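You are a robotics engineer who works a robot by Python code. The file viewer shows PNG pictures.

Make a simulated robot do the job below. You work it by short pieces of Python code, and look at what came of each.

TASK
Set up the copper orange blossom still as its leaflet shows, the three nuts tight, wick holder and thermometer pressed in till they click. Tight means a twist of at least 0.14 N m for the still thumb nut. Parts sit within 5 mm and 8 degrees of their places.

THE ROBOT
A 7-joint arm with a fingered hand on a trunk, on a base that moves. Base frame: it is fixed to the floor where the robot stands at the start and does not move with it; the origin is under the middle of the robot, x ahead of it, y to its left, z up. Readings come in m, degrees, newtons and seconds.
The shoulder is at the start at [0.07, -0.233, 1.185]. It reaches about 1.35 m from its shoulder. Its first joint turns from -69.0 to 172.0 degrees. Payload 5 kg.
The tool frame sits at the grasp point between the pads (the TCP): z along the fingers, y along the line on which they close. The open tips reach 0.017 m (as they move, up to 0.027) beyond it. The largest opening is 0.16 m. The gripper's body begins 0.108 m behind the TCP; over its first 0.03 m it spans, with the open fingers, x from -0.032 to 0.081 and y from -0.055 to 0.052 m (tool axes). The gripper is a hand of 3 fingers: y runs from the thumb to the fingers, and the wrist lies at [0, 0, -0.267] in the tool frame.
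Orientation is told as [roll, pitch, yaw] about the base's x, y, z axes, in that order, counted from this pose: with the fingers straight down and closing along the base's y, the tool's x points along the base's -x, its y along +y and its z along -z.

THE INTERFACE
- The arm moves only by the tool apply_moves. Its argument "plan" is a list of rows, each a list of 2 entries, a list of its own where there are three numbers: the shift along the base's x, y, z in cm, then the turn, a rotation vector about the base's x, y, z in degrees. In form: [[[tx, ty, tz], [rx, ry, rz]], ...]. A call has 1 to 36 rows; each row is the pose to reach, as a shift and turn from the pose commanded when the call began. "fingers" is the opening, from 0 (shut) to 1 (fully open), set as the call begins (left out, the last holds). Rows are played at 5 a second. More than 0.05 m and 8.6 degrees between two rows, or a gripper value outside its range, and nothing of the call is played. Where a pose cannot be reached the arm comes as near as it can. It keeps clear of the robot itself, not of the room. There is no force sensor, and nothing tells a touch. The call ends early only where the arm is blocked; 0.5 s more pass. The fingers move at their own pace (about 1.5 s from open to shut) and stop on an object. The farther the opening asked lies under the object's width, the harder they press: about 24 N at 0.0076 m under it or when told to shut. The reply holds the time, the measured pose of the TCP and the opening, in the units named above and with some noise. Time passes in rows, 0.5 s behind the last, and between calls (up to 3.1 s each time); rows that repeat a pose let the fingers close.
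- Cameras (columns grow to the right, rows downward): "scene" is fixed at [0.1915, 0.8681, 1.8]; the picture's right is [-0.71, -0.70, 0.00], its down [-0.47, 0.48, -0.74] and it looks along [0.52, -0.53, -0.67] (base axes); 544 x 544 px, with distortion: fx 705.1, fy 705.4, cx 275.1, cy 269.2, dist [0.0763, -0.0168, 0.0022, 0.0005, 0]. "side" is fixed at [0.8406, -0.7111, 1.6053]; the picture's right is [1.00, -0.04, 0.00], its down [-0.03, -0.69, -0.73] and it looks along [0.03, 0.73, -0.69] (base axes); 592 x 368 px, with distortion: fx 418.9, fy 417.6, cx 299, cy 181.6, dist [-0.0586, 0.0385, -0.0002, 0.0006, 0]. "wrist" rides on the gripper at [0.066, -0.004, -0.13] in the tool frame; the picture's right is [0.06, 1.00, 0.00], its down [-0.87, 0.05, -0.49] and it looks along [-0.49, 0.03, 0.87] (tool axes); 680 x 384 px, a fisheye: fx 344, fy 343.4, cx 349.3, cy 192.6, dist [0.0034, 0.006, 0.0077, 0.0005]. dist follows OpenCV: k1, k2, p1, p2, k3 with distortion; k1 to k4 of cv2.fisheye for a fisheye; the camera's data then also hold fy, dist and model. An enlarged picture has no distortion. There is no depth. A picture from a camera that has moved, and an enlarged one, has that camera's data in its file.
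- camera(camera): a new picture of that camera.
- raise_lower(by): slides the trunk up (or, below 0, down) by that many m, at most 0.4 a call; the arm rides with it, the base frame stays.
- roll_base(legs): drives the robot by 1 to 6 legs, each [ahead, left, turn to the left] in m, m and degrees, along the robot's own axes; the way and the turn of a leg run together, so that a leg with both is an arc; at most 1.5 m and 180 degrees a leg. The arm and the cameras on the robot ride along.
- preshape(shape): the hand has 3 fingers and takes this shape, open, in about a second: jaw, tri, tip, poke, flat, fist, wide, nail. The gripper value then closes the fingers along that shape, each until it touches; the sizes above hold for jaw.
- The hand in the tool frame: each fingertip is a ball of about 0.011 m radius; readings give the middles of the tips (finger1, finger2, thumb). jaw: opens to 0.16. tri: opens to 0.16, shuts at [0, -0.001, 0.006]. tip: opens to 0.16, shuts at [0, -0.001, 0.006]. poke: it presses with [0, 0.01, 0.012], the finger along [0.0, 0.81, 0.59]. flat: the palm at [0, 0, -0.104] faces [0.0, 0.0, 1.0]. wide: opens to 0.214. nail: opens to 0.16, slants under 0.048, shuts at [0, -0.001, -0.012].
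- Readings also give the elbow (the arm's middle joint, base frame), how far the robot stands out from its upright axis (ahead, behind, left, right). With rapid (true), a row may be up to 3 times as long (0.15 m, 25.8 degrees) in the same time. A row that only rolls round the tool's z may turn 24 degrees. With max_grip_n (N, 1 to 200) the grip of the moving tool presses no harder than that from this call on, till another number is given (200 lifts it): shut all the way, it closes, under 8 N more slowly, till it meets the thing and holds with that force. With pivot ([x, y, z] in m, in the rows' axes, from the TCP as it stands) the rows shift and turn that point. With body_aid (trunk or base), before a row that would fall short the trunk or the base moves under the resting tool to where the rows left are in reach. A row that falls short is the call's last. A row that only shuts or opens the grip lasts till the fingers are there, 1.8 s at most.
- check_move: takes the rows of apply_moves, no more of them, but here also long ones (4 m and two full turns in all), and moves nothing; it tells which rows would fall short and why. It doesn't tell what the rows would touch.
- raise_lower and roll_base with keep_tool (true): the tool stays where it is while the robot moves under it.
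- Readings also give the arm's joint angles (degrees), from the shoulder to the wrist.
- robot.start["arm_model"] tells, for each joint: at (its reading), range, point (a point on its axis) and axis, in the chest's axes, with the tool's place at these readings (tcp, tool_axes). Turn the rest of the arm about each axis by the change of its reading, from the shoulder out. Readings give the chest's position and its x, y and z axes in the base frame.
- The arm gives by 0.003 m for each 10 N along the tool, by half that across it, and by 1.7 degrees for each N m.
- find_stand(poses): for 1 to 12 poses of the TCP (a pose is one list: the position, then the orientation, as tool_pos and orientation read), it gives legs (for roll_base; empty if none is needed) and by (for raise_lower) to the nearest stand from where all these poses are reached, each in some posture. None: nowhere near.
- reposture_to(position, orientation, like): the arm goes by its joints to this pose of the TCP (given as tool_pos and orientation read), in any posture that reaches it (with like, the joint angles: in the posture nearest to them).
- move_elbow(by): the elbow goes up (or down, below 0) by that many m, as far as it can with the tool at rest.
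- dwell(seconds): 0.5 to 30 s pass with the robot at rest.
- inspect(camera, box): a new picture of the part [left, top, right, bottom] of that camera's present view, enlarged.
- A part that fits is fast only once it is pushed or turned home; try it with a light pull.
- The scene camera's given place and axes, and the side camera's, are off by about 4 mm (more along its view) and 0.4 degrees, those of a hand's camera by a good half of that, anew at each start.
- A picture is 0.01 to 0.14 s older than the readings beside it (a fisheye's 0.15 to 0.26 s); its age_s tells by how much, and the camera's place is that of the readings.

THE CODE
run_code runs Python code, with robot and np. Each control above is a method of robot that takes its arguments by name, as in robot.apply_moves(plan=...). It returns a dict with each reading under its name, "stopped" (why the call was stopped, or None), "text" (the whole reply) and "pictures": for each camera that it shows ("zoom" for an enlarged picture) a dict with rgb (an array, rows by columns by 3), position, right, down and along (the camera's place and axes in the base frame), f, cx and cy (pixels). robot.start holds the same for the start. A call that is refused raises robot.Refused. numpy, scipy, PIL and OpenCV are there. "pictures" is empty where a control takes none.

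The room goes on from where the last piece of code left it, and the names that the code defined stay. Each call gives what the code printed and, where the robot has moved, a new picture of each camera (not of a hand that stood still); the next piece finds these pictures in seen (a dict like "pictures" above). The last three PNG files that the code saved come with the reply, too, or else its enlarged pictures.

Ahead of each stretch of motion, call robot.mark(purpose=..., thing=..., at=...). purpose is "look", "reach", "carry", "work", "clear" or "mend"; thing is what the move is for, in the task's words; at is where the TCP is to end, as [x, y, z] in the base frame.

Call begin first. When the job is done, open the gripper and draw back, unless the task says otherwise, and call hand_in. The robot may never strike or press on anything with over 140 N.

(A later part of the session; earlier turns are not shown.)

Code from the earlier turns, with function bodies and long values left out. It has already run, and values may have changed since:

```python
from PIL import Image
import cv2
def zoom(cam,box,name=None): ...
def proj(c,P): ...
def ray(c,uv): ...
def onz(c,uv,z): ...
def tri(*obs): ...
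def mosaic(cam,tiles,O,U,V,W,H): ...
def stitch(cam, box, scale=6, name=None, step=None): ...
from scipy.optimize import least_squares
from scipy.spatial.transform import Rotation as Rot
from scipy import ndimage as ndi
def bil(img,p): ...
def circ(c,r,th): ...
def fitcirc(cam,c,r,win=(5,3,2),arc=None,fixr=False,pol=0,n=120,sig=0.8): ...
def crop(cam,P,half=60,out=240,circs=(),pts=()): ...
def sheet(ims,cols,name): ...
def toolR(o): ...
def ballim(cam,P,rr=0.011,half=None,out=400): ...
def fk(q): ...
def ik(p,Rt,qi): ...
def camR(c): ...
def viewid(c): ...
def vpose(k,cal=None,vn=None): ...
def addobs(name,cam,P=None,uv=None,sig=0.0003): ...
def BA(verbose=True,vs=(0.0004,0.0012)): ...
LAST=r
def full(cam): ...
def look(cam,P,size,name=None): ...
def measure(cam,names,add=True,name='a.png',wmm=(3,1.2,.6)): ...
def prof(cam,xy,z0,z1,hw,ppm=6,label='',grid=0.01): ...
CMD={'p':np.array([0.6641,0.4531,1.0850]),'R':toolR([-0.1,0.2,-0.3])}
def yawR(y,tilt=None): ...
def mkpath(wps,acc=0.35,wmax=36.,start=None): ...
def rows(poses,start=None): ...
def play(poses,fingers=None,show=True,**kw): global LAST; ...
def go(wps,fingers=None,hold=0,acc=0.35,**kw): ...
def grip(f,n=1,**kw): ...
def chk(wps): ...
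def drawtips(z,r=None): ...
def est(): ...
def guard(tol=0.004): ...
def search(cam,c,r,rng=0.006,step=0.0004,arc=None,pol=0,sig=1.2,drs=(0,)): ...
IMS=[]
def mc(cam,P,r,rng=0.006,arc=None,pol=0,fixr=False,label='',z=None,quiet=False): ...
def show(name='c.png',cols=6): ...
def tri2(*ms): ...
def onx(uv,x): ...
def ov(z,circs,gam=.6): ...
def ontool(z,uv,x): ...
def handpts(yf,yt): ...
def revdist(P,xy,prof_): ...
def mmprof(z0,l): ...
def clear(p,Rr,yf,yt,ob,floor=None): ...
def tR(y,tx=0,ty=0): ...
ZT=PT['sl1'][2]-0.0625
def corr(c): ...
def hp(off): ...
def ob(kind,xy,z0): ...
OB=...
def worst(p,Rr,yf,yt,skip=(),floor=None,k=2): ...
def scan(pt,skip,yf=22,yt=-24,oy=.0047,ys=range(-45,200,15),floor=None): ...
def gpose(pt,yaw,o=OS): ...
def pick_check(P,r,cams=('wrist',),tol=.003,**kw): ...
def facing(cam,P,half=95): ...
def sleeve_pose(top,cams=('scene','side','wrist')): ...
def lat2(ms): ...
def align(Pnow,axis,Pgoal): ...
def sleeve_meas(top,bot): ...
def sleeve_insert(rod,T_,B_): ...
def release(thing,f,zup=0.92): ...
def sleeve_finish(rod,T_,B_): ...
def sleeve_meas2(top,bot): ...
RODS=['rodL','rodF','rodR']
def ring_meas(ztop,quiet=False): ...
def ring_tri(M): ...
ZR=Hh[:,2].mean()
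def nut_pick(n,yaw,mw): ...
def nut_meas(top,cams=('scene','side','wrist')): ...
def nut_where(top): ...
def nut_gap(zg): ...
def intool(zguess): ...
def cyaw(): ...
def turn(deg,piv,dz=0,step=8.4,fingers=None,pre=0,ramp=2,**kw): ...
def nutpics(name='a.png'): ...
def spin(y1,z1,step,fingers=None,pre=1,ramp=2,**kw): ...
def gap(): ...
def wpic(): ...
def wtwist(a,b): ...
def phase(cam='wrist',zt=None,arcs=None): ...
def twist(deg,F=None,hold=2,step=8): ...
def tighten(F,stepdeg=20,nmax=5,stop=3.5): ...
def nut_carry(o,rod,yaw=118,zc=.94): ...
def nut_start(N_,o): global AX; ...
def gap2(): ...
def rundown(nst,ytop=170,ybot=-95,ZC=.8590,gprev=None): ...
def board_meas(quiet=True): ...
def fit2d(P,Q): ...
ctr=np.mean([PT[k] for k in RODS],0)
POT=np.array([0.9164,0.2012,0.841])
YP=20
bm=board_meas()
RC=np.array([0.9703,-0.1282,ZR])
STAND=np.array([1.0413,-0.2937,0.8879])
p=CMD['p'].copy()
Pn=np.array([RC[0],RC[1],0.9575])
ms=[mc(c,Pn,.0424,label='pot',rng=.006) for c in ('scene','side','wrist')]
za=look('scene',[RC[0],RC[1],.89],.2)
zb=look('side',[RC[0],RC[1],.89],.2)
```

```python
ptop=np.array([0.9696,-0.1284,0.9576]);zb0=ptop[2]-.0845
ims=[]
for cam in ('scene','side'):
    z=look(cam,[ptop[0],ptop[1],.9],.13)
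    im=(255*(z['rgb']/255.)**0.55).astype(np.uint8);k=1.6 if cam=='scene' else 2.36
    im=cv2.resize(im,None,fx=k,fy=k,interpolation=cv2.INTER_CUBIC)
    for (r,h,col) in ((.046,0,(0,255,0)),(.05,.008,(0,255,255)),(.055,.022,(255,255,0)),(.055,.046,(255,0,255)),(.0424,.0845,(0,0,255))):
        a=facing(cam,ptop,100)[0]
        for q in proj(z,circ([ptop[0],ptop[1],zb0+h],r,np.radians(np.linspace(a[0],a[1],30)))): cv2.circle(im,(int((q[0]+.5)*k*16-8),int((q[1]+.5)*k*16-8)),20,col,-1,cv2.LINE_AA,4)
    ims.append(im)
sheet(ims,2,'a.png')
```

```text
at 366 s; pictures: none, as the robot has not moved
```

View /workdir/runs/start0/a.png

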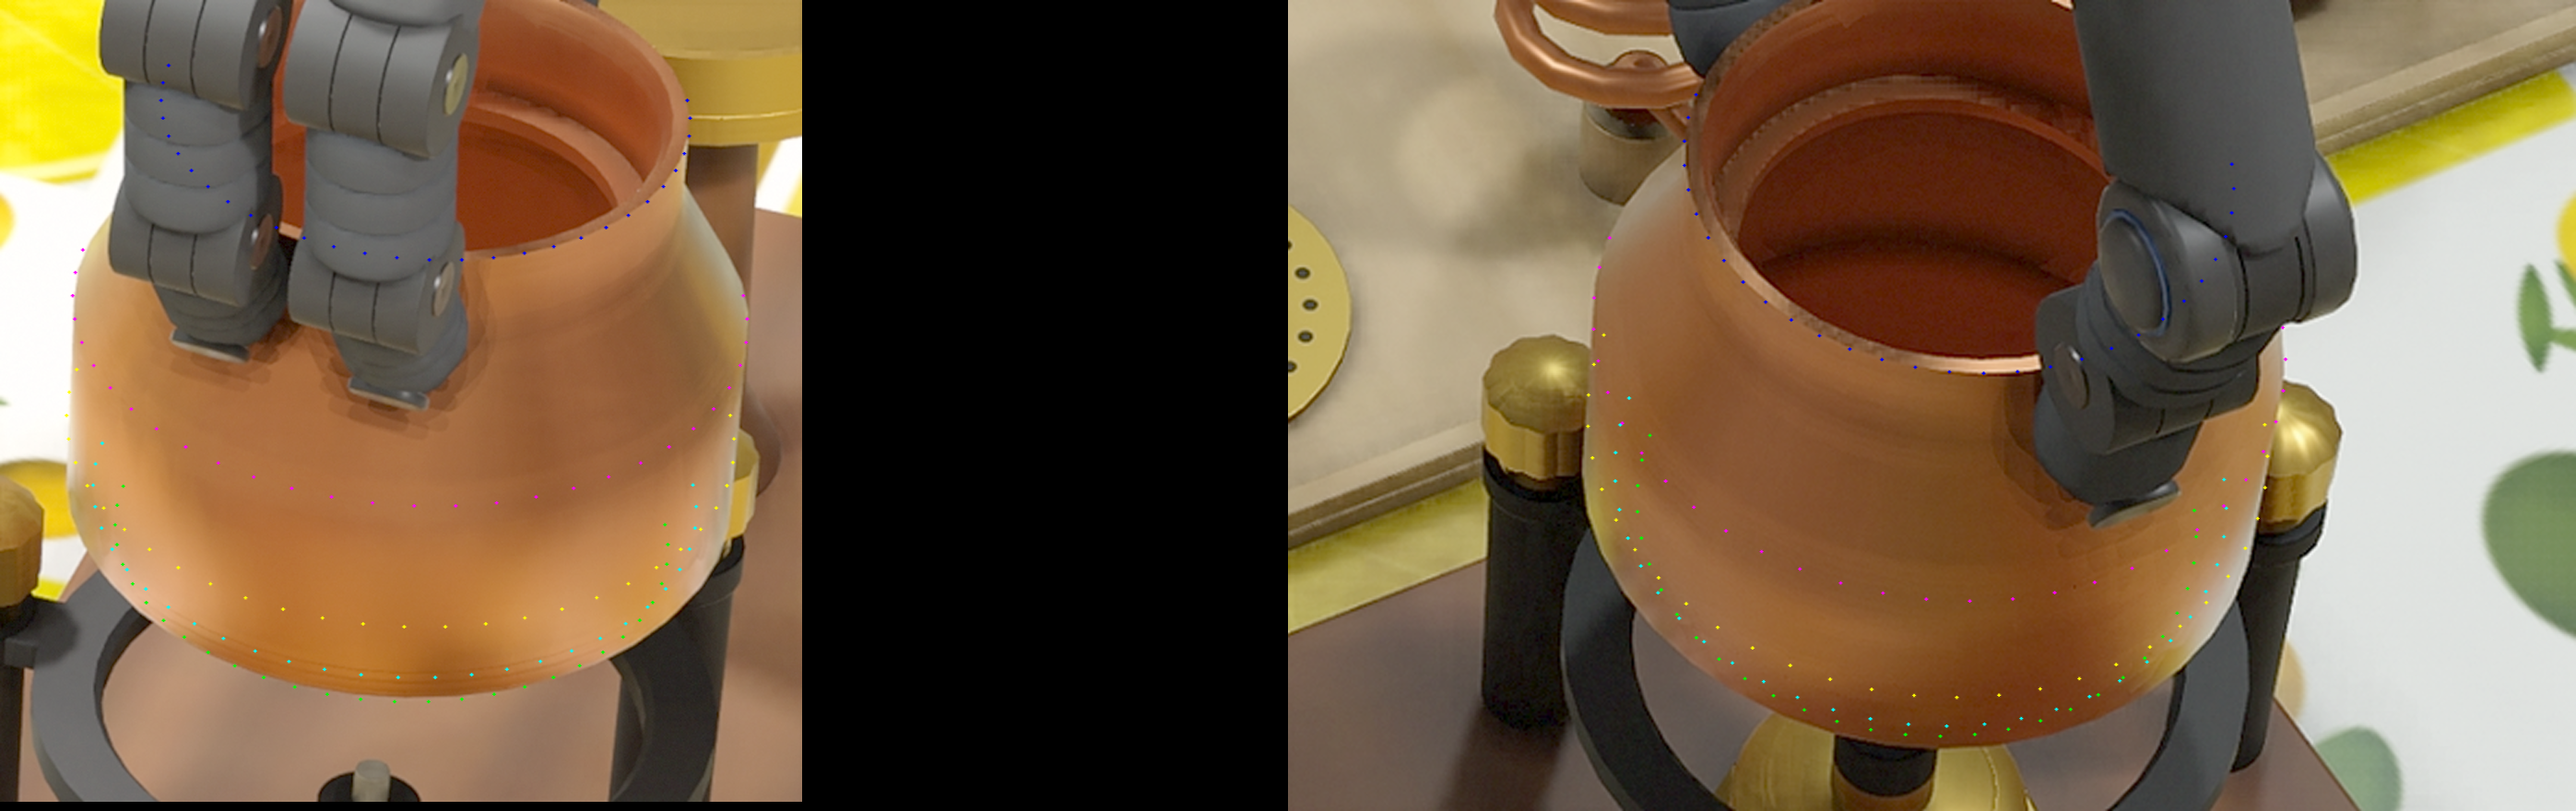

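```python
tx,ty=RC[0]+.0006,RC[1]+.0002
robot.mark(purpose='carry',thing='pot',at=[tx,ty,0.914])
go([([tx,ty,0.926],None,.08,.004),([tx,ty,0.9140],None,.02)])
est()
Pn=np.array([RC[0],RC[1],0.9168])
ms=[mc(c,Pn,.0424,label='pot',rng=.006) for c in ('scene','side','wrist')];print(tri2(*ms[:2]),tri2(*ms));show()
za=look('scene',[RC[0],RC[1],.86],.18);zb=look('side',[RC[0],RC[1],.86],.18);sheet([za['rgb'],cv2.resize(zb['rgb'],None,fx=1.47,fy=1.47)],2,'a.png')
```

```text
t 367.1 n 6 cmd [ 0.9709 -0.128   0.914 ] err mm [ 1.3 -0.3  0.6] deg [0.09 0.03 0.  ] open 0.0759 tips [[0.0143, 0.0482, 0.0067], [-0.0147, 0.0465, 0.0065], [-0.0003, -0.0509, 0.0059]] q [121.2, 33.3, -125.1, 106.5, -66.7, 19.6, 49.1]
bias mm: reading [ 1.3 -0.3  0.6] camera [ 2.9 -0.8  0.9]
scene pot d mm [ 2.15 -0.61] r 42.66 res 0.06
side pot d mm [1.47 0.65] r 42.19 res 0.06
wrist pot d mm [-0.08 -0.66] r 42.25 res 0.06
(array([ 0.97174134, -0.12804456,  0.91746149]), array([0.1, 0.1])) (array([ 0.97129816, -0.1283316 ,  0.91713589]), array([0.7 , 0.52, 1.21]))
at 367 s; pictures: scene, wrist, side, c.png, a.png
```

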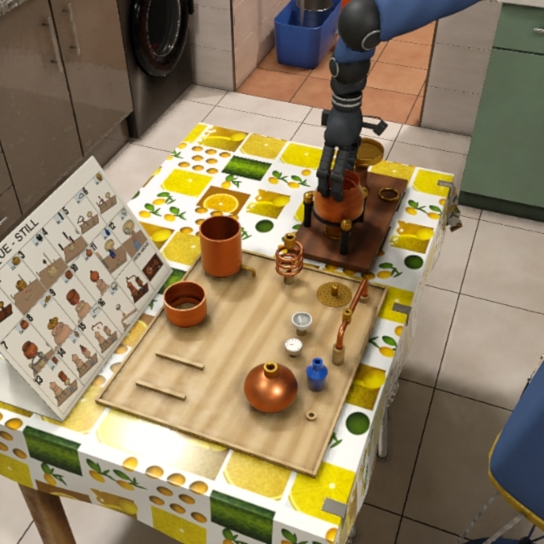

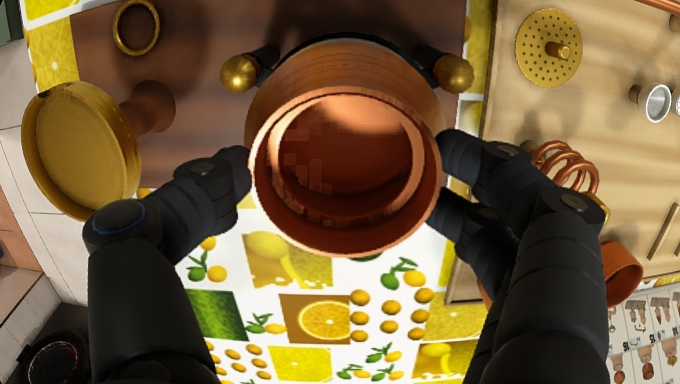

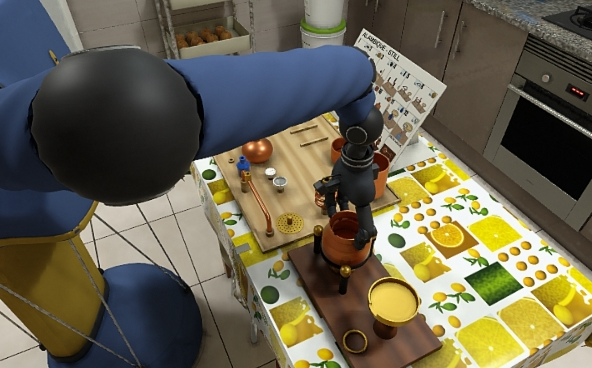

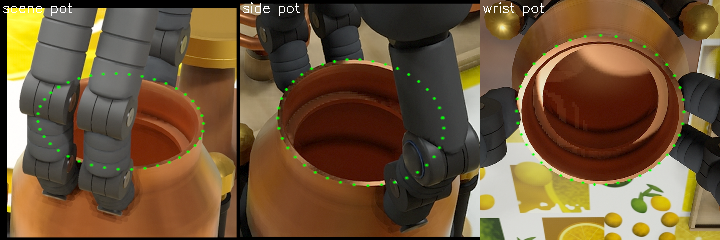

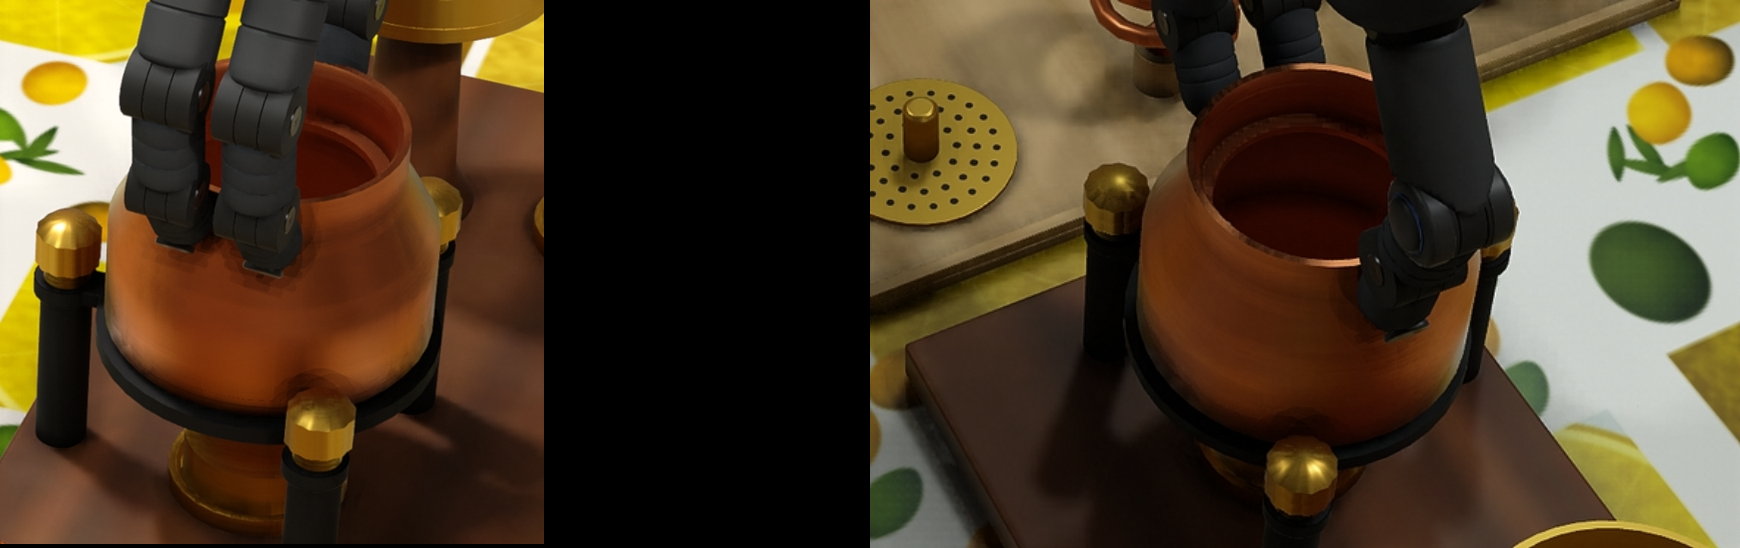

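```python
go([([tx-.0012,ty,0.9118],None,.02)])
est()
Pn=np.array([RC[0],RC[1],0.9160])
ms=[mc(c,Pn,.0424,label='pot',rng=.006) for c in ('scene','side','wrist')];print(tri2(*ms[:2]),tri2(*ms));show()
```

```text
t 367.5 n 1 cmd [ 0.9697 -0.128   0.9118] err mm [0.8 0.2 2.6] deg [ 0.16 -0.15  0.1 ] open 0.0755 tips [[0.0143, 0.0482, 0.0067], [-0.0147, 0.0465, 0.0065], [-0.0003, -0.0509, 0.0059]] q [121.1, 33.5, -125.0, 106.6, -66.6, 19.5, 49.1]
bias mm: reading [0.8 0.2 2.6] camera [ 1.  -0.4  2.6]
scene pot d mm [0.88 0.18] r 42.46 res 0.04
side pot d mm [0.67 0.49] r 42.43 res 0.04
wrist pot d mm [-1.74 -0.99] r 41.98 res 0.04
(array([ 0.97097435, -0.12782564,  0.9161707 ]), array([0.04, 0.04])) (array([ 0.97038707, -0.12826462,  0.91571522]), array([0.87, 0.82, 1.67]))
at 368 s; pictures: scene, wrist, side, c.png
```

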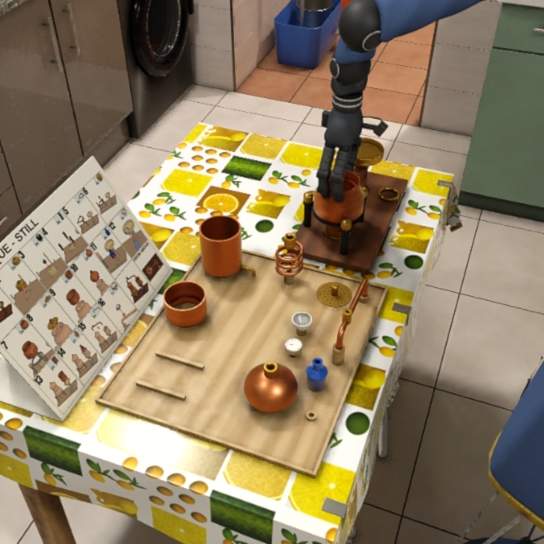

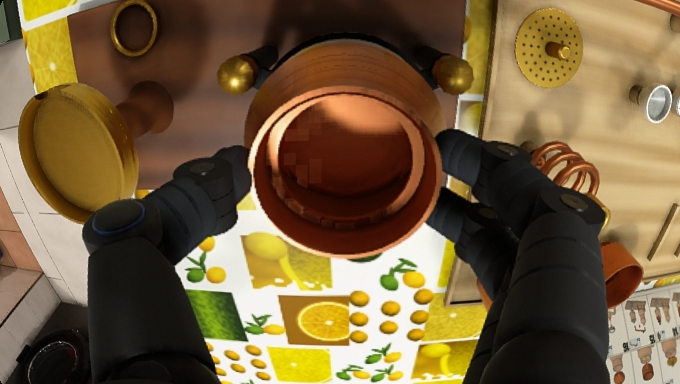

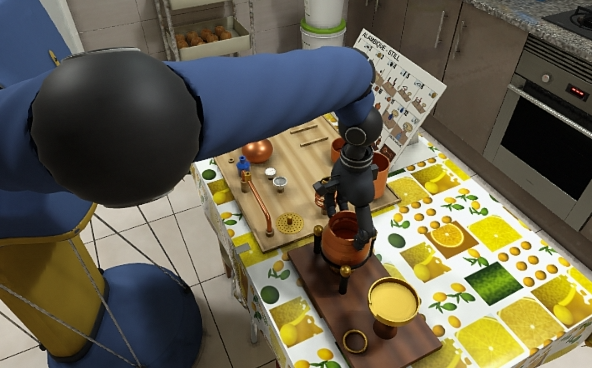

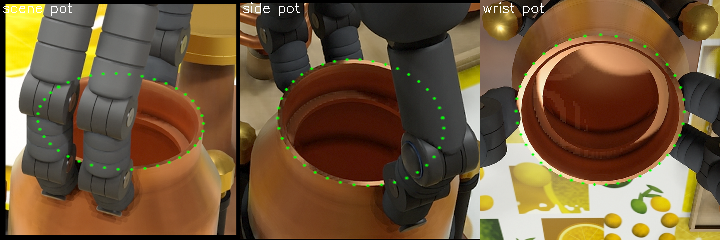

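```python
def leave(thing,f,wps,**kw):
    """open, then draw back along wps, in one call"""
    robot.mark(purpose='clear',thing=thing,at=[float(v) for v in wps[-1][0]])
    return play([(CMD['p'].copy(),CMD['R'].copy())]+mkpath(wps),f,**kw)
p=CMD['p'].copy()
release('pot',.63,0.955)
go([([p[0],p[1],0.955],None,.15)])
SV=np.array([0.847,0.0196,0.7827]);YS=12
gS=gpose([SV[0],SV[1],0.778],YS,np.array([0,.0043,.0055]))
robot.mark(purpose='reach',thing='sieve',at=gS.tolist())
go([([gS[0],gS[1],0.955],YS,.22,.06),([gS[0],gS[1],0.812],None,.16)],fingers=.17,max_grip_n=8)
est()
D0=np.array([SV[0],SV[1],0.7583])
ms=[mc(c,D0,.0375,label='disc',rng=.004) for c in ('scene','side','wrist')];print(tri2(*ms[:2]))
ms=[mc(c,SV-[0,0,.0015],.0067,label='knob',rng=.004) for c in ('wrist',)]
Pn=np.array([RC[0],RC[1],0.9162])
ms=[mc(c,Pn,.0424,label='pot',rng=.003) for c in ('scene','side')];print(tri2(*ms),lat2(ms))
ms=[mc(c,Pn,.0398,label='pot in',rng=.002) for c in ('scene','side')];print(tri2(*ms),lat2(ms))
show()
```

```text
t 368.9 n 1 cmd [ 0.9697 -0.128   0.9118] err mm [ 1.9 -0.3  0. ] deg [ 0.13 -0.06 -0.1 ] open 0.0974 tips [[0.0155, 0.0595, 0.0056], [-0.0147, 0.0605, 0.0061], [-0.0005, -0.0619, 0.0054]] q [121.0, 33.3, -125.1, 106.6, -66.6, 19.3, 49.2]
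t 370.2 n 4 cmd [ 0.9697 -0.128   0.955 ] err mm [ 1.7 -0.8  1.4] deg [ 0.16 -0.15 -0.1 ] open 0.0974 tips [[0.0155, 0.0595, 0.0056], [-0.0147, 0.0605, 0.0061], [-0.0005, -0.0619, 0.0054]] q [124.3, 33.3, -124.4, 106.3, -68.6, 22.8, 48.5]
t 372.9 n 12 cmd [0.8479 0.0154 0.812 ] err mm [ 1.5 -0.8  1.5] deg [0.1  0.02 0.2 ] open 0.0249 tips [[0.0138, 0.0242, 0.0069], [-0.0146, 0.0234, 0.0073], [-0.0004, -0.0252, 0.0053]] q [112.1, 24.0, -120.2, 119.3, -62.5, 7.7, 79.3]
bias mm: reading [ 1.5 -0.8  1.5] camera [ 2.1 -1.4  0.2]
scene disc d mm [ 0.93 -1.14] r 37.46 res 0.06
side disc d mm [0.1  0.66] r 37.48 res 0.08
wrist disc d mm [-0.08 -0.69] r 37.41 res 0.05
(array([0.84715414, 0.0193463 , 0.75940083]), array([0.07, 0.07]))
wrist knob d mm [ 0.1  -0.65] r 6.99 res 0.01
scene pot d mm [-1.18 -2.14] r 42.29 res 0.16
side pot d mm [0.35 0.31] r 42.47 res 0.05
(array([ 0.96950529, -0.12940276,  0.91718421]), array([1.02, 1.02])) [ 0.96988713 -0.13131152]
scene pot in d mm [0.61 0.34] r 39.55 res 0.11
side pot in d mm [0.39 0.3 ] r 39.79 res 0.06
(array([ 0.97078444, -0.12784142,  0.91620556]), array([0.1, 0.1])) [ 0.97074813 -0.12766076]
at 373 s; pictures: scene, wrist, side, c.png
```

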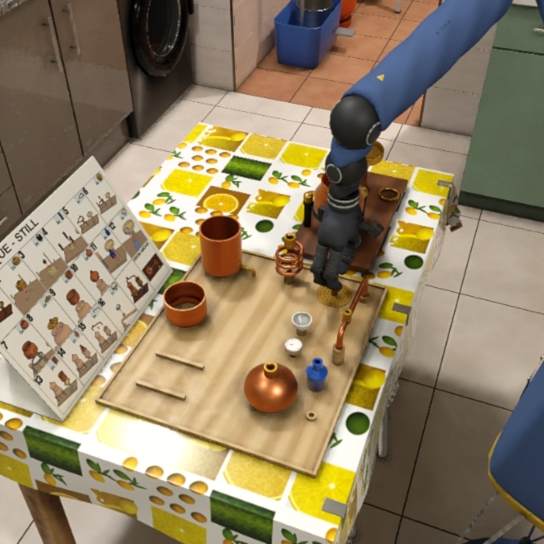

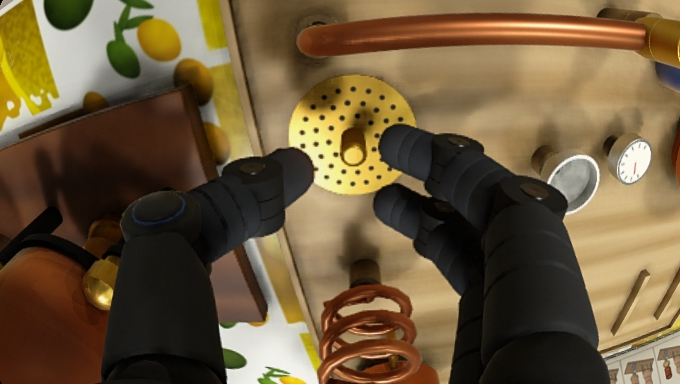

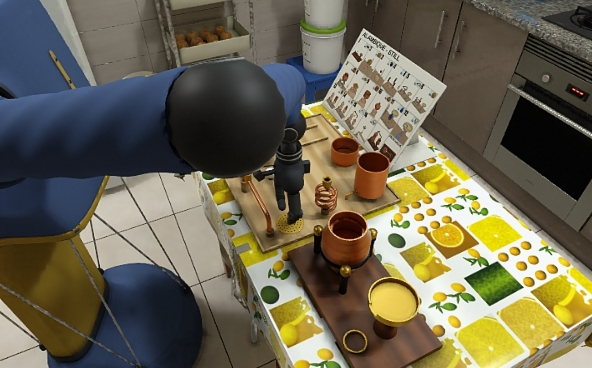

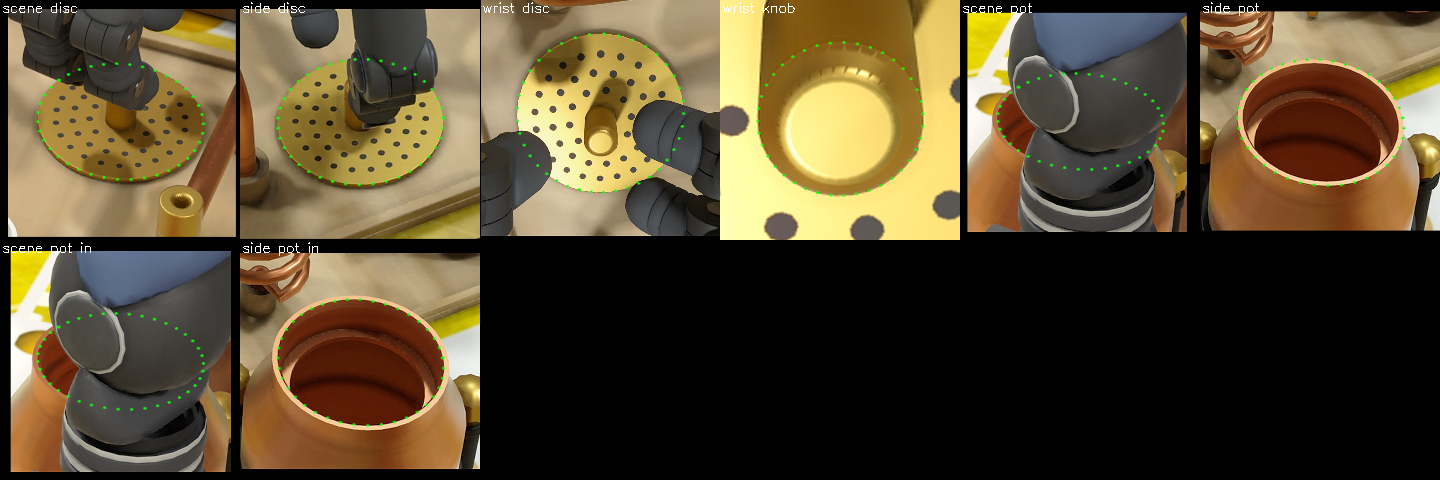

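```python
PC=np.array([0.9707,-0.1279,0.9162])
z=look('side',PC-[0,0,.01],.11)
im=(255*(z['rgb']/255.)**0.5).astype(np.uint8);k=2.5;im=cv2.resize(im,None,fx=k,fy=k,interpolation=cv2.INTER_CUBIC)
for (r,h,col) in ((.0398,0,(0,255,0)),(.0398,-.018,(0,255,255)),(.034,-.021,(255,255,0))):
    for q in proj(z,circ(PC+[0,0,h],r,np.radians(np.linspace(-20,180,30)))): cv2.circle(im,(int((q[0]+.5)*k*16-8),int((q[1]+.5)*k*16-8)),24,col,-1,cv2.LINE_AA,4)
Image.fromarray(im).save('a.png')
gS=gpose([SV[0]+.0,SV[1]-.0007,0.7775],YS,np.array([0,.0043,.0055]))
robot.mark(purpose='reach',thing='sieve',at=gS.tolist())
go([(gS,None,.07)])
guard()
m=mc('wrist',np.array([SV[0],SV[1]-.0007,.7807]),.007,label='knob',rng=.004)
assert np.linalg.norm(m[1][:2]-[SV[0],SV[1]-.0007])<.0025
grip(0,max_grip_n=10)
m=mc('wrist',np.array([SV[0],SV[1]-.0007,.7807]),.007,label='knob',rng=.004)
ms=[mc(c,np.array([SV[0],SV[1],.7594]),.0375,label='disc',rng=.004) for c in ('scene','side','wrist')];print(tri2(*ms[:2]))
show()
```

```text
t 374.0 n 4 cmd [0.8479 0.0147 0.783 ] err mm [ 2.2 -0.6  1.6] deg [0.1  0.02 0.2 ] open 0.0249 tips [[0.0138, 0.0242, 0.0069], [-0.0146, 0.0234, 0.0073], [-0.0004, -0.0252, 0.0053]] q [110.3, 23.5, -121.6, 118.7, -61.3, 5.5, 79.0]
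wrist knob d mm [-0.64  0.08] r 6.96 res 0.01
t 375.5 n 1 cmd [0.8479 0.0147 0.783 ] err mm [ 2.1 -0.4  1.6] deg [0.1  0.02 0.2 ] open 0.0 tips [[0.0151, 0.0105, 0.0059], [-0.0143, 0.0058, 0.0054], [-0.0001, -0.0105, 0.0037]] q [110.3, 23.6, -121.6, 118.7, -61.2, 5.5, 79.0]
wrist knob d mm [-0.6  -0.75] r 6.73 res 0.11
scene disc d mm [-0.22 -1.29] r 37.43 res 0.05
side disc d mm [-0.27 -1.25] r 37.4 res 0.05
wrist disc d mm [-1.01 -1.8 ] r 37.14 res 0.03
(array([0.84674526, 0.01832939, 0.75943106]), array([0.02, 0.02]))
at 376 s; pictures: scene, wrist, side, a.png, c.png
```

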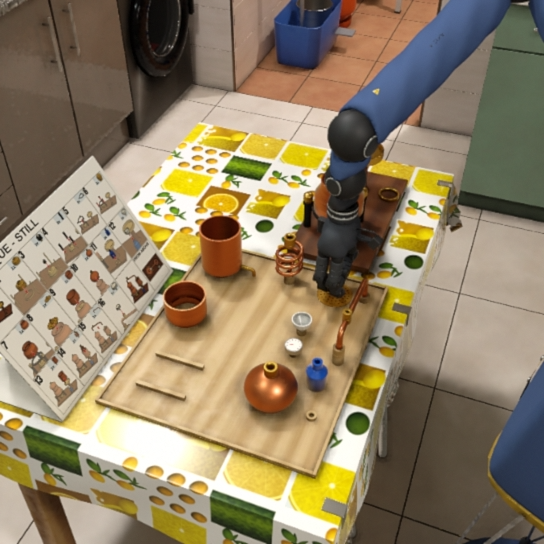

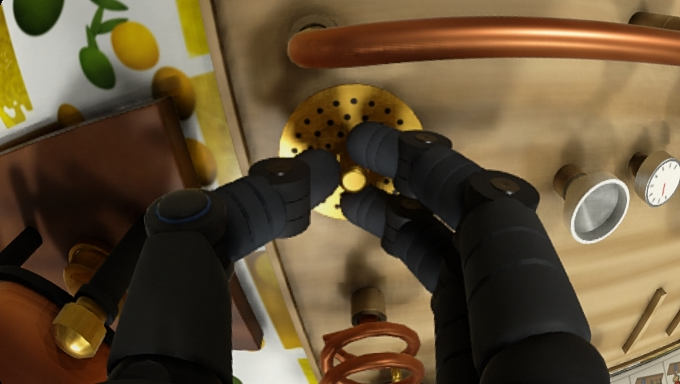

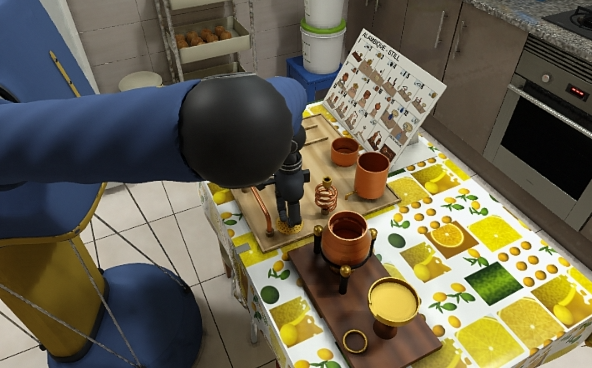

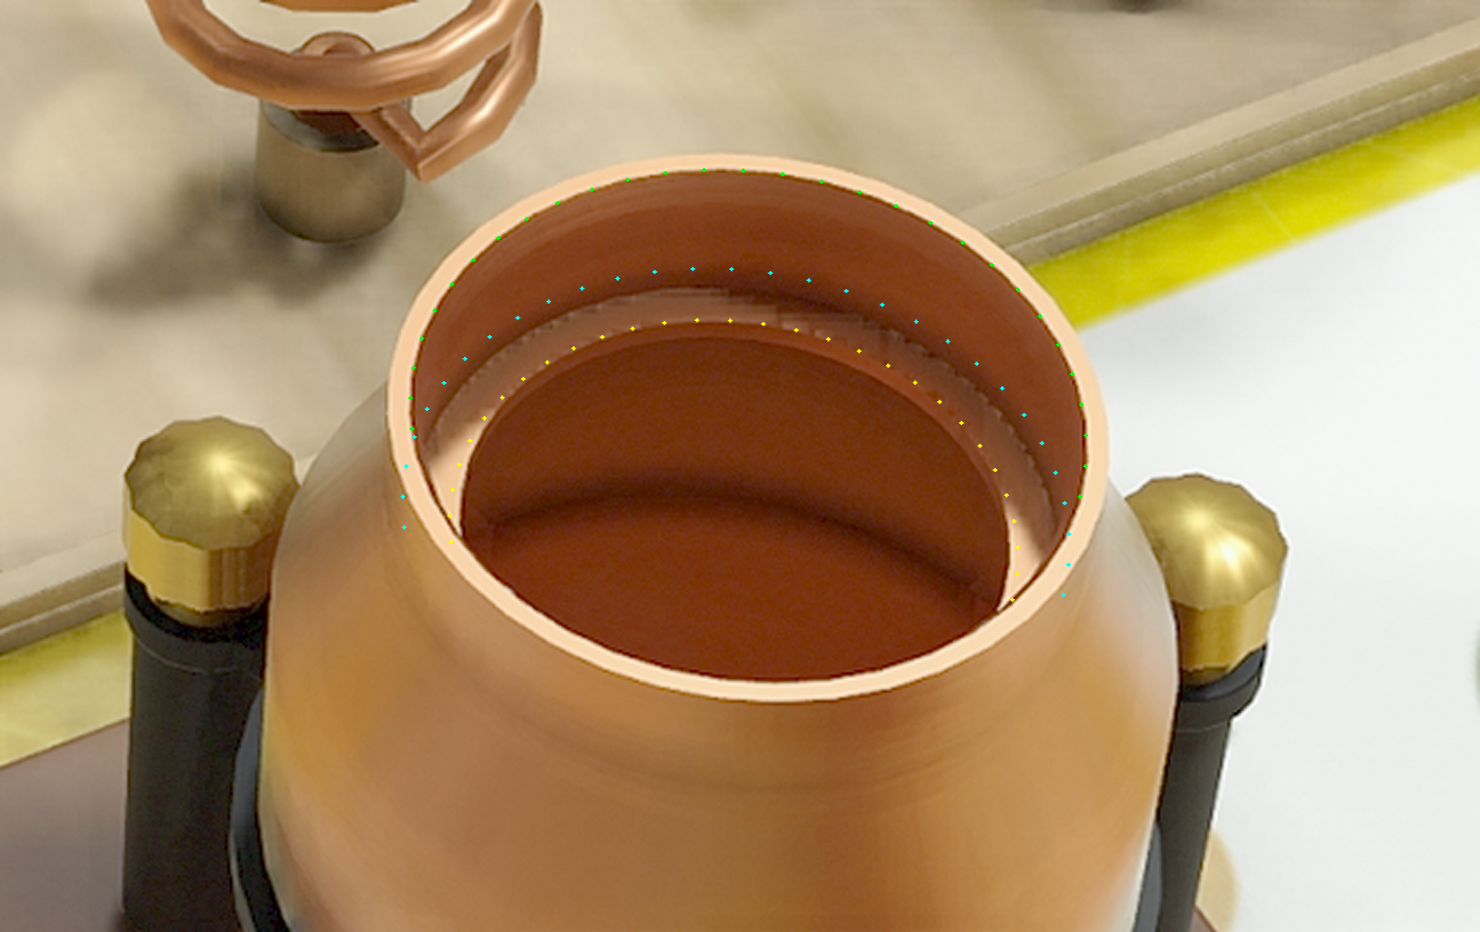

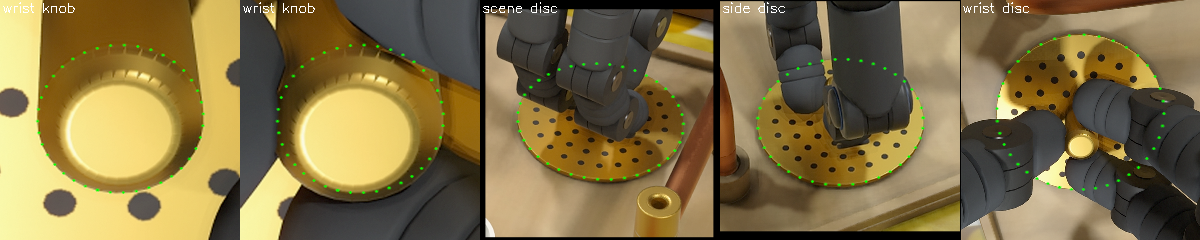

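```python
K=np.array([SV[0],SV[1]-.001,.777])
zs=[look(c,K,.07) for c in ('scene','side','wrist')]
ims=[cv2.resize(drawtips(z),None,fx=600/z['rgb'].shape[0],fy=600/z['rgb'].shape[0],interpolation=cv2.INTER_CUBIC) for z in zs]
ims=[i[:,max(0,(i.shape[1]-620)//2):][:,:620] for i in ims]
sheet(ims,3,'a.png')
print(LAST['text'])
```

```text
time: 375.5
tool_pos: [0.85, 0.0143, 0.7846]
orientation: [0.1, 0.0, 12.2]
opening: 0.0
shape: tri
fingertips: [[0.0151, 0.0105, 0.0059], [-0.0143, 0.0058, 0.0054], [-0.0001, -0.0105, 0.0037]]
joint angles: [110.3, 23.6, -121.6, 118.7, -61.2, 5.5, 79.0]
elbow: [0.7853, -0.3577, 1.3489]
joints allow a turn about the tool's z of: [90.0, -250.0]
trunk travel left (down, up): [-0.575, 0.365]
robot x, y, heading: [0.2115, 0.0742, -0.2]
stands out: [0.683, 0.28, 0.28, 0.524]
chest position: [0.2204, 0.0698, 1.1831]
chest axes: [[1.0, -0.0034, -0.0047], [0.0034, 1.0, 0.0028], [0.0047, -0.0029, 1.0]]
at 376 s; pictures: a.png
```

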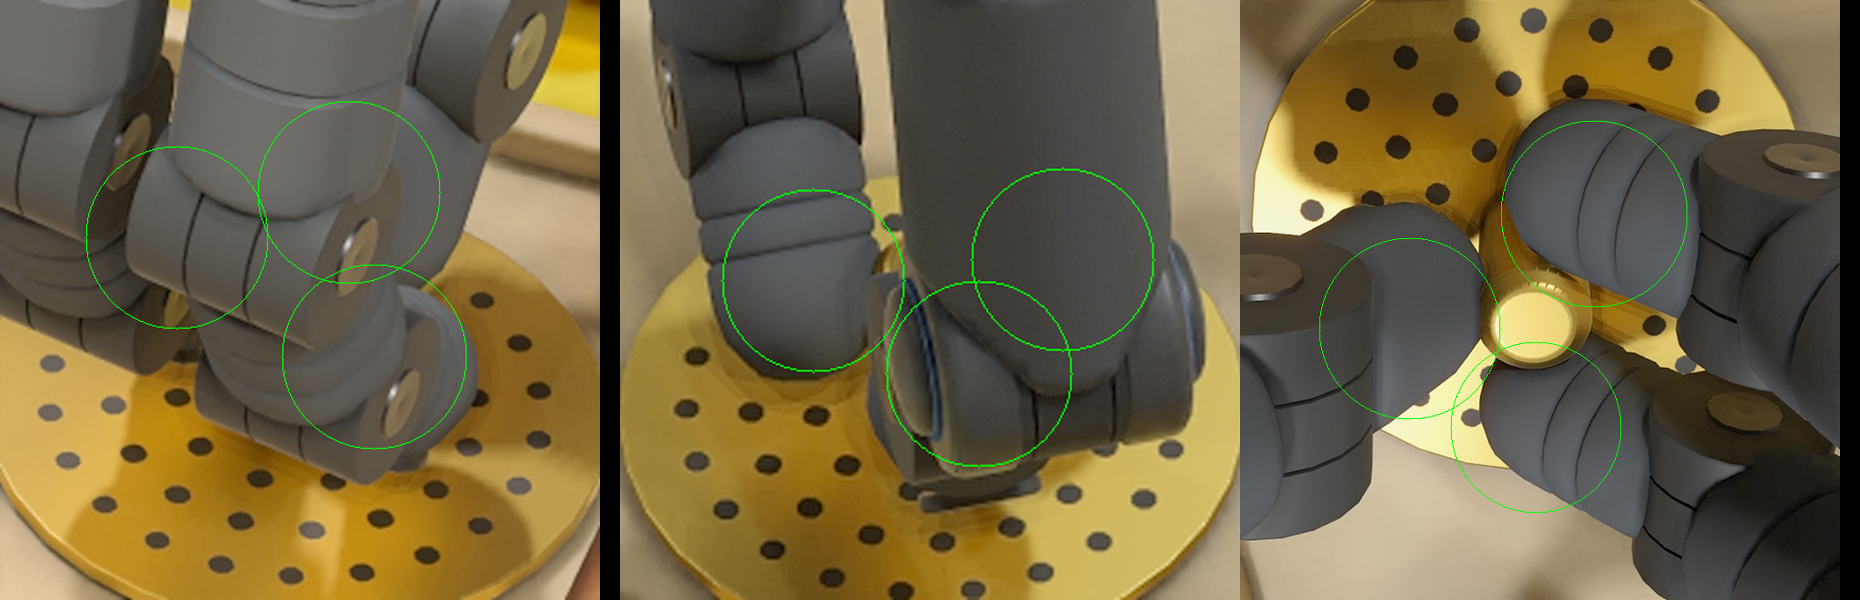

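```python
OB.pop('sieve')
robot.mark(purpose='carry',thing='sieve',at=[PC[0],PC[1]-.004,0.922])
p=CMD['p'].copy();offS=CMD['R'].T@(np.array([SV[0]-.001,SV[1]-.0018,.7594])-p)
go([([p[0],p[1],0.80],None,.06)])
m=mc('wrist',hp(offS),.0372,label='disc',rng=.004)
assert np.linalg.norm(m[1]-hp(offS))<.003 and abs(m[2]-.0372)<.0008
g=np.array([PC[0],PC[1],0])-CMD['R']@offS
go([([p[0],p[1],0.963],None,.15,.06),([g[0],g[1],0.963],None,.16,.012),([g[0],g[1],0.951],None,.06)])
est()
Dn=hp(offS)
ms=[mc(c,Dn,.0374,label='disc',rng=.005) for c in ('scene','side','wrist')];print(Dn,tri2(*ms[:2]),lat2(ms[:2]))
show()
za=look('scene',[RC[0],RC[1],.925],.12);zb=look('side',[RC[0],RC[1],.925],.12);sheet([za['rgb'],cv2.resize(zb['rgb'],None,fx=1.47,fy=1.47)],2,'a.png')
```

```text
t 376.5 n 3 cmd [0.8479 0.0147 0.8   ] err mm [ 0.2 -1.   0.9] deg [ 0.12 -0.08  0.2 ] open 0.0 tips [[0.0149, 0.0108, 0.0055], [-0.0154, 0.0051, 0.0044], [0.0004, -0.0103, 0.0035]] q [111.4, 23.9, -120.7, 119.1, -62.0, 6.7, 79.2]
wrist disc d mm [0.23 2.66] r 37.64 res 0.04
t 379.9 n 15 cmd [ 0.9726 -0.131   0.951 ] err mm [ 2.4 -1.3 -1.4] deg [0.08 0.12 0.2 ] open 0.0 tips [[0.0145, 0.0103, 0.0063], [-0.0154, 0.0051, 0.0044], [0.0004, -0.0103, 0.0035]] q [123.2, 33.7, -123.7, 105.7, -69.3, 22.2, 55.5]
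bias mm: reading [ 2.4 -1.3 -1.4] camera [ 1.3 -1.9 -1.2]
scene disc d mm [-1.22  5.41] r 38.14 res 0.13
side disc d mm [-0.24  0.5 ] r 37.24 res 0.11
wrist disc d mm [-4.02 -1.9 ] r 37.56 res 0.04
[ 0.9707 -0.1279  0.9274] (array([ 0.97121756, -0.12512487,  0.92502178]), array([0.32, 0.32])) [ 0.97109832 -0.12453612]
at 380 s; pictures: scene, wrist, side, c.png, a.png
```

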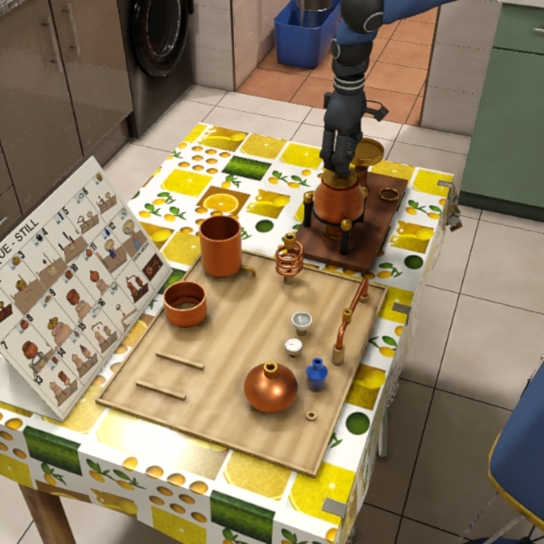

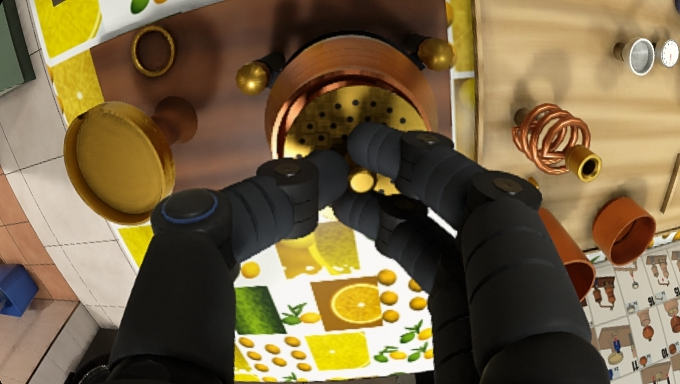

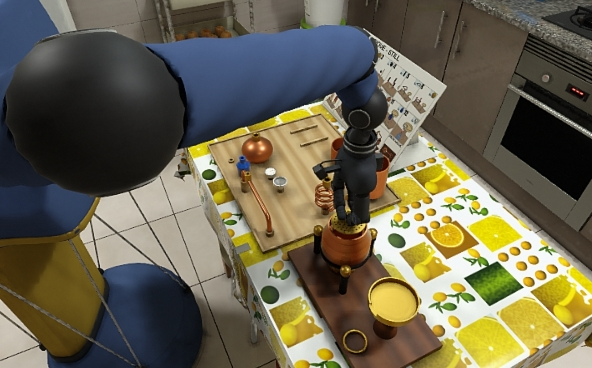

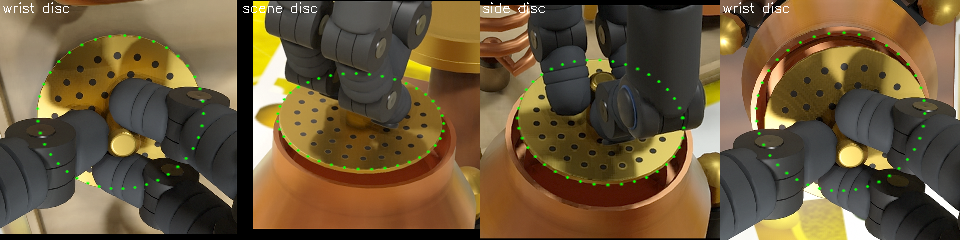

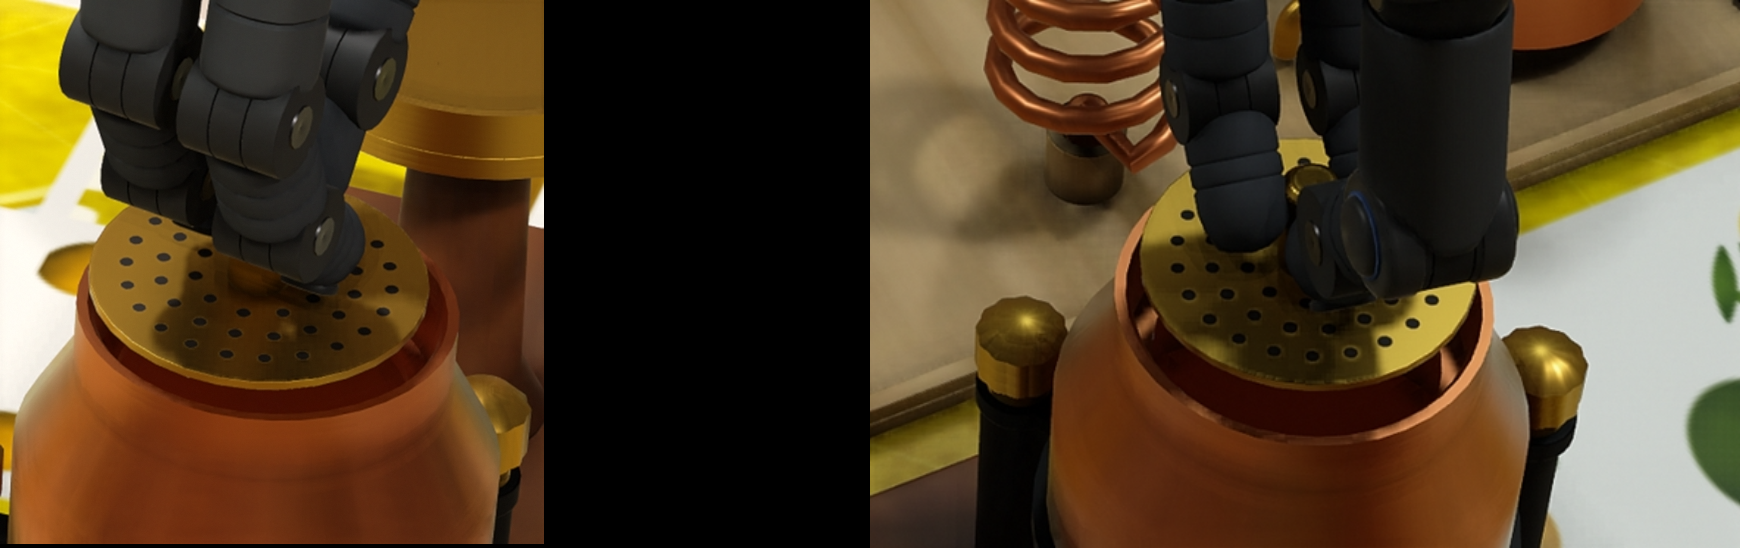

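```python
def circ3(x,r,th):
    Rr=Rot.from_rotvec([x[3],x[4],0]).as_matrix()
    return np.array(x[:3])+(np.c_[np.cos(th),np.sin(th),0*th]*r)@Rr.T
def fit3(zs,c,r,arcs=None,tilt=(0,0),wins=(2.0,1.2,.7,.5),fixr=True,pol=0,label=''):
    """tilted circle from several pictures; windows in mm; gives centre, normal, radius"""
    x=np.r_[c,np.radians(tilt),r];arcs=arcs or [None]*len(zs)
    ths=[np.linspace(0,2*np.pi,140,endpoint=False) if a is None else np.concatenate([np.radians(np.linspace(u,v,max(6,int(140*(v-u)/360)))) for u,v in a]) for a in arcs]
    S=[z['f']/((np.array(c)-z['position'])@z['along'])*1e-3 for z in zs]
    I=[np.sqrt(ndi.gaussian_filter(z['rgb'].astype(np.float32),(max(.8,s*.12),)*2+(0,))+8) for z,s in zip(zs,S)]
    for w in wins:
        D=[]
        for z,th,s,img in zip(zs,ths,S,I):
            p=proj(z,circ3(x,x[5],th));t=proj(z,circ3(x,x[5],th+1e-3))-p
            nn=np.stack([t[:,1],-t[:,0]],1);nn/=np.linalg.norm(nn,axis=1)[:,None];nn*=np.sign(np.sum(nn*(p-proj(z,x[:3])),1))[:,None]
            q=np.arange(-w*s-.5,w*s+.51,.25);v=bil(img,p[:,None]+q[None,:,None]*nn[:,None]);g=v[:,4:]-v[:,:-4]
            g=np.linalg.norm(g,axis=2) if pol==0 else pol*g.sum(2)
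            wt=np.clip(g.max(1),0,None);wt=np.clip(wt/(np.median(wt)+1e-9),0,1.3)
            D.append((p+q[2:-2][g.argmax(1)][:,None]*nn,nn,wt))
        def f(y): return np.concatenate([wt*np.sum((proj(z,circ3(y,r if fixr else y[5],th))-q)*nn,1)/s for z,th,s,(q,nn,wt) in zip(zs,ths,S,D)])
        o=least_squares(f,x,loss='cauchy',f_scale=.12,x_scale=[1e-3]*3+[.02]*2+[1e-3]);x=o.x
        if fixr: x[5]=r
    n=Rot.from_rotvec([x[3],x[4],0]).apply([0,0,1.])
    for z,th,s in zip(zs,ths,S):
        im=(255*(z['rgb']/255.)**0.6).astype(np.uint8);k=480/im.shape[0];im=cv2.resize(im,None,fx=k,fy=k,interpolation=cv2.INTER_CUBIC)
        for q in proj(z,circ3(x,x[5],th[::2])): cv2.circle(im,(int((q[0]+.5)*k*16-8),int((q[1]+.5)*k*16-8)),18,(0,255,0),-1,cv2.LINE_AA,4)
        IMS.append(im[:,max(0,(im.shape[1]-480)//2):][:,:480])
    print(label,'centre',x[:3].round(4),'normal',n.round(3),'tilt deg',np.degrees(np.arccos(n[2])).round(1),'r',round(x[5]*1e3,2),'res',np.median(np.abs(o.fun)).round(3))
    return x[:3].copy(),n,x[5]
c0=np.array([0.9712,-0.1251,0.9255])
zs=[look(c,c0,.1) for c in ('scene','side')]
best=None
for t in ((0,0),(-5,0),(5,0),(0,5),(0,-5),(-5,-5),(-5,5)):
    IMS.clear();fit3(zs,c0,.0374,arcs=[facing('scene',c0,120),facing('side',c0,120)],tilt=t,wins=(3,2,1.2,.7,.5),label=str(t))
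show(cols=3)
```

```text
(0, 0) centre [ 0.9713 -0.1248  0.9237] normal [-0.027  0.025  0.999] tilt deg 2.1 r 37.4 res 0.067
(-5, 0) centre [ 0.9711 -0.1243  0.9245] normal [-0.038  0.034  0.999] tilt deg 2.9 r 37.4 res 0.114
(5, 0) centre [ 0.9713 -0.1248  0.9237] normal [-0.027  0.026  0.999] tilt deg 2.1 r 37.4 res 0.066
(0, 5) centre [ 0.9714 -0.1248  0.9237] normal [-0.028  0.026  0.999] tilt deg 2.2 r 37.4 res 0.066
(0, -5) centre [ 0.9711 -0.1243  0.9245] normal [-0.038  0.034  0.999] tilt deg 2.9 r 37.4 res 0.117
(-5, -5) centre [ 0.9713 -0.1248  0.9237] normal [-0.027  0.025  0.999] tilt deg 2.1 r 37.4 res 0.066
(-5, 5) centre [ 0.9711 -0.1243  0.9245] normal [-0.038  0.033  0.999] tilt deg 2.9 r 37.4 res 0.113
at 380 s; pictures: c.png
```

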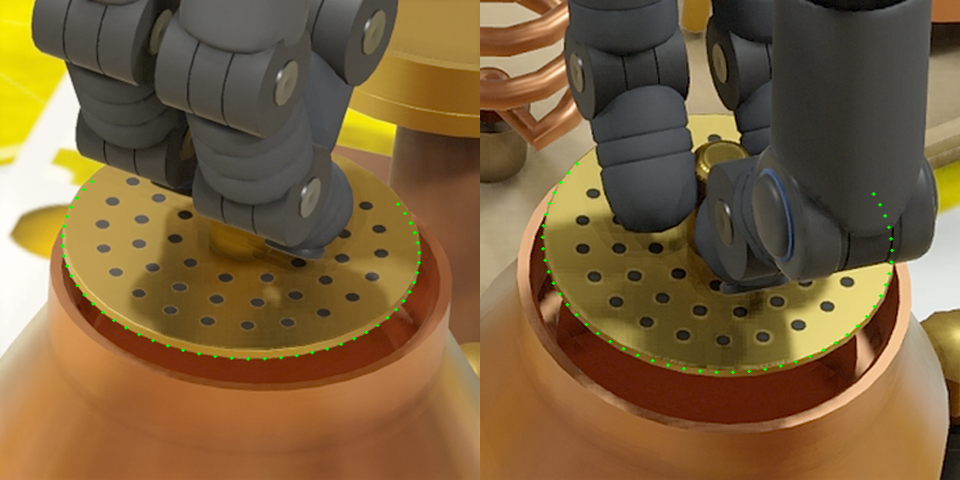

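```python
p=CMD['p'].copy()+[-.0011,-.0031,0]
robot.mark(purpose='carry',thing='sieve',at=[p[0],p[1],0.9222])
go([([p[0],p[1],0.949],None,.03,.001),([p[0]-.0004,p[1],0.9222],None,.04)])
est()
zs=[look(c,PC-[0,0,.005],.11) for c in ('scene','side','wrist')]
ims=[]
for z in zs:
    im=ov(z,[(np.array([PC[0],PC[1],.8982]),.0374),(PC,.0398)],.5);ims.append(cv2.resize(im,None,fx=620/im.shape[0],fy=620/im.shape[0],interpolation=cv2.INTER_CUBIC))
ims=[i[:,max(0,(i.shape[1]-640)//2):][:,:640] for i in ims]
sheet(ims,3,'a.png')
```

```text
t 381.2 n 5 cmd [ 0.9711 -0.1341  0.9222] err mm [ 2.8 -0.9  0.4] deg [0.08 0.12 0.2 ] open 0.0 tips [[0.0145, 0.0103, 0.0063], [-0.0154, 0.0051, 0.0044], [0.0004, -0.0103, 0.0035]] q [121.7, 33.8, -124.8, 106.1, -67.7, 20.4, 55.9]
bias mm: reading [ 2.8 -0.9  0.4] camera [ 2.5 -1.2  0.5]
at 381 s; pictures: scene, wrist, side, a.png
```

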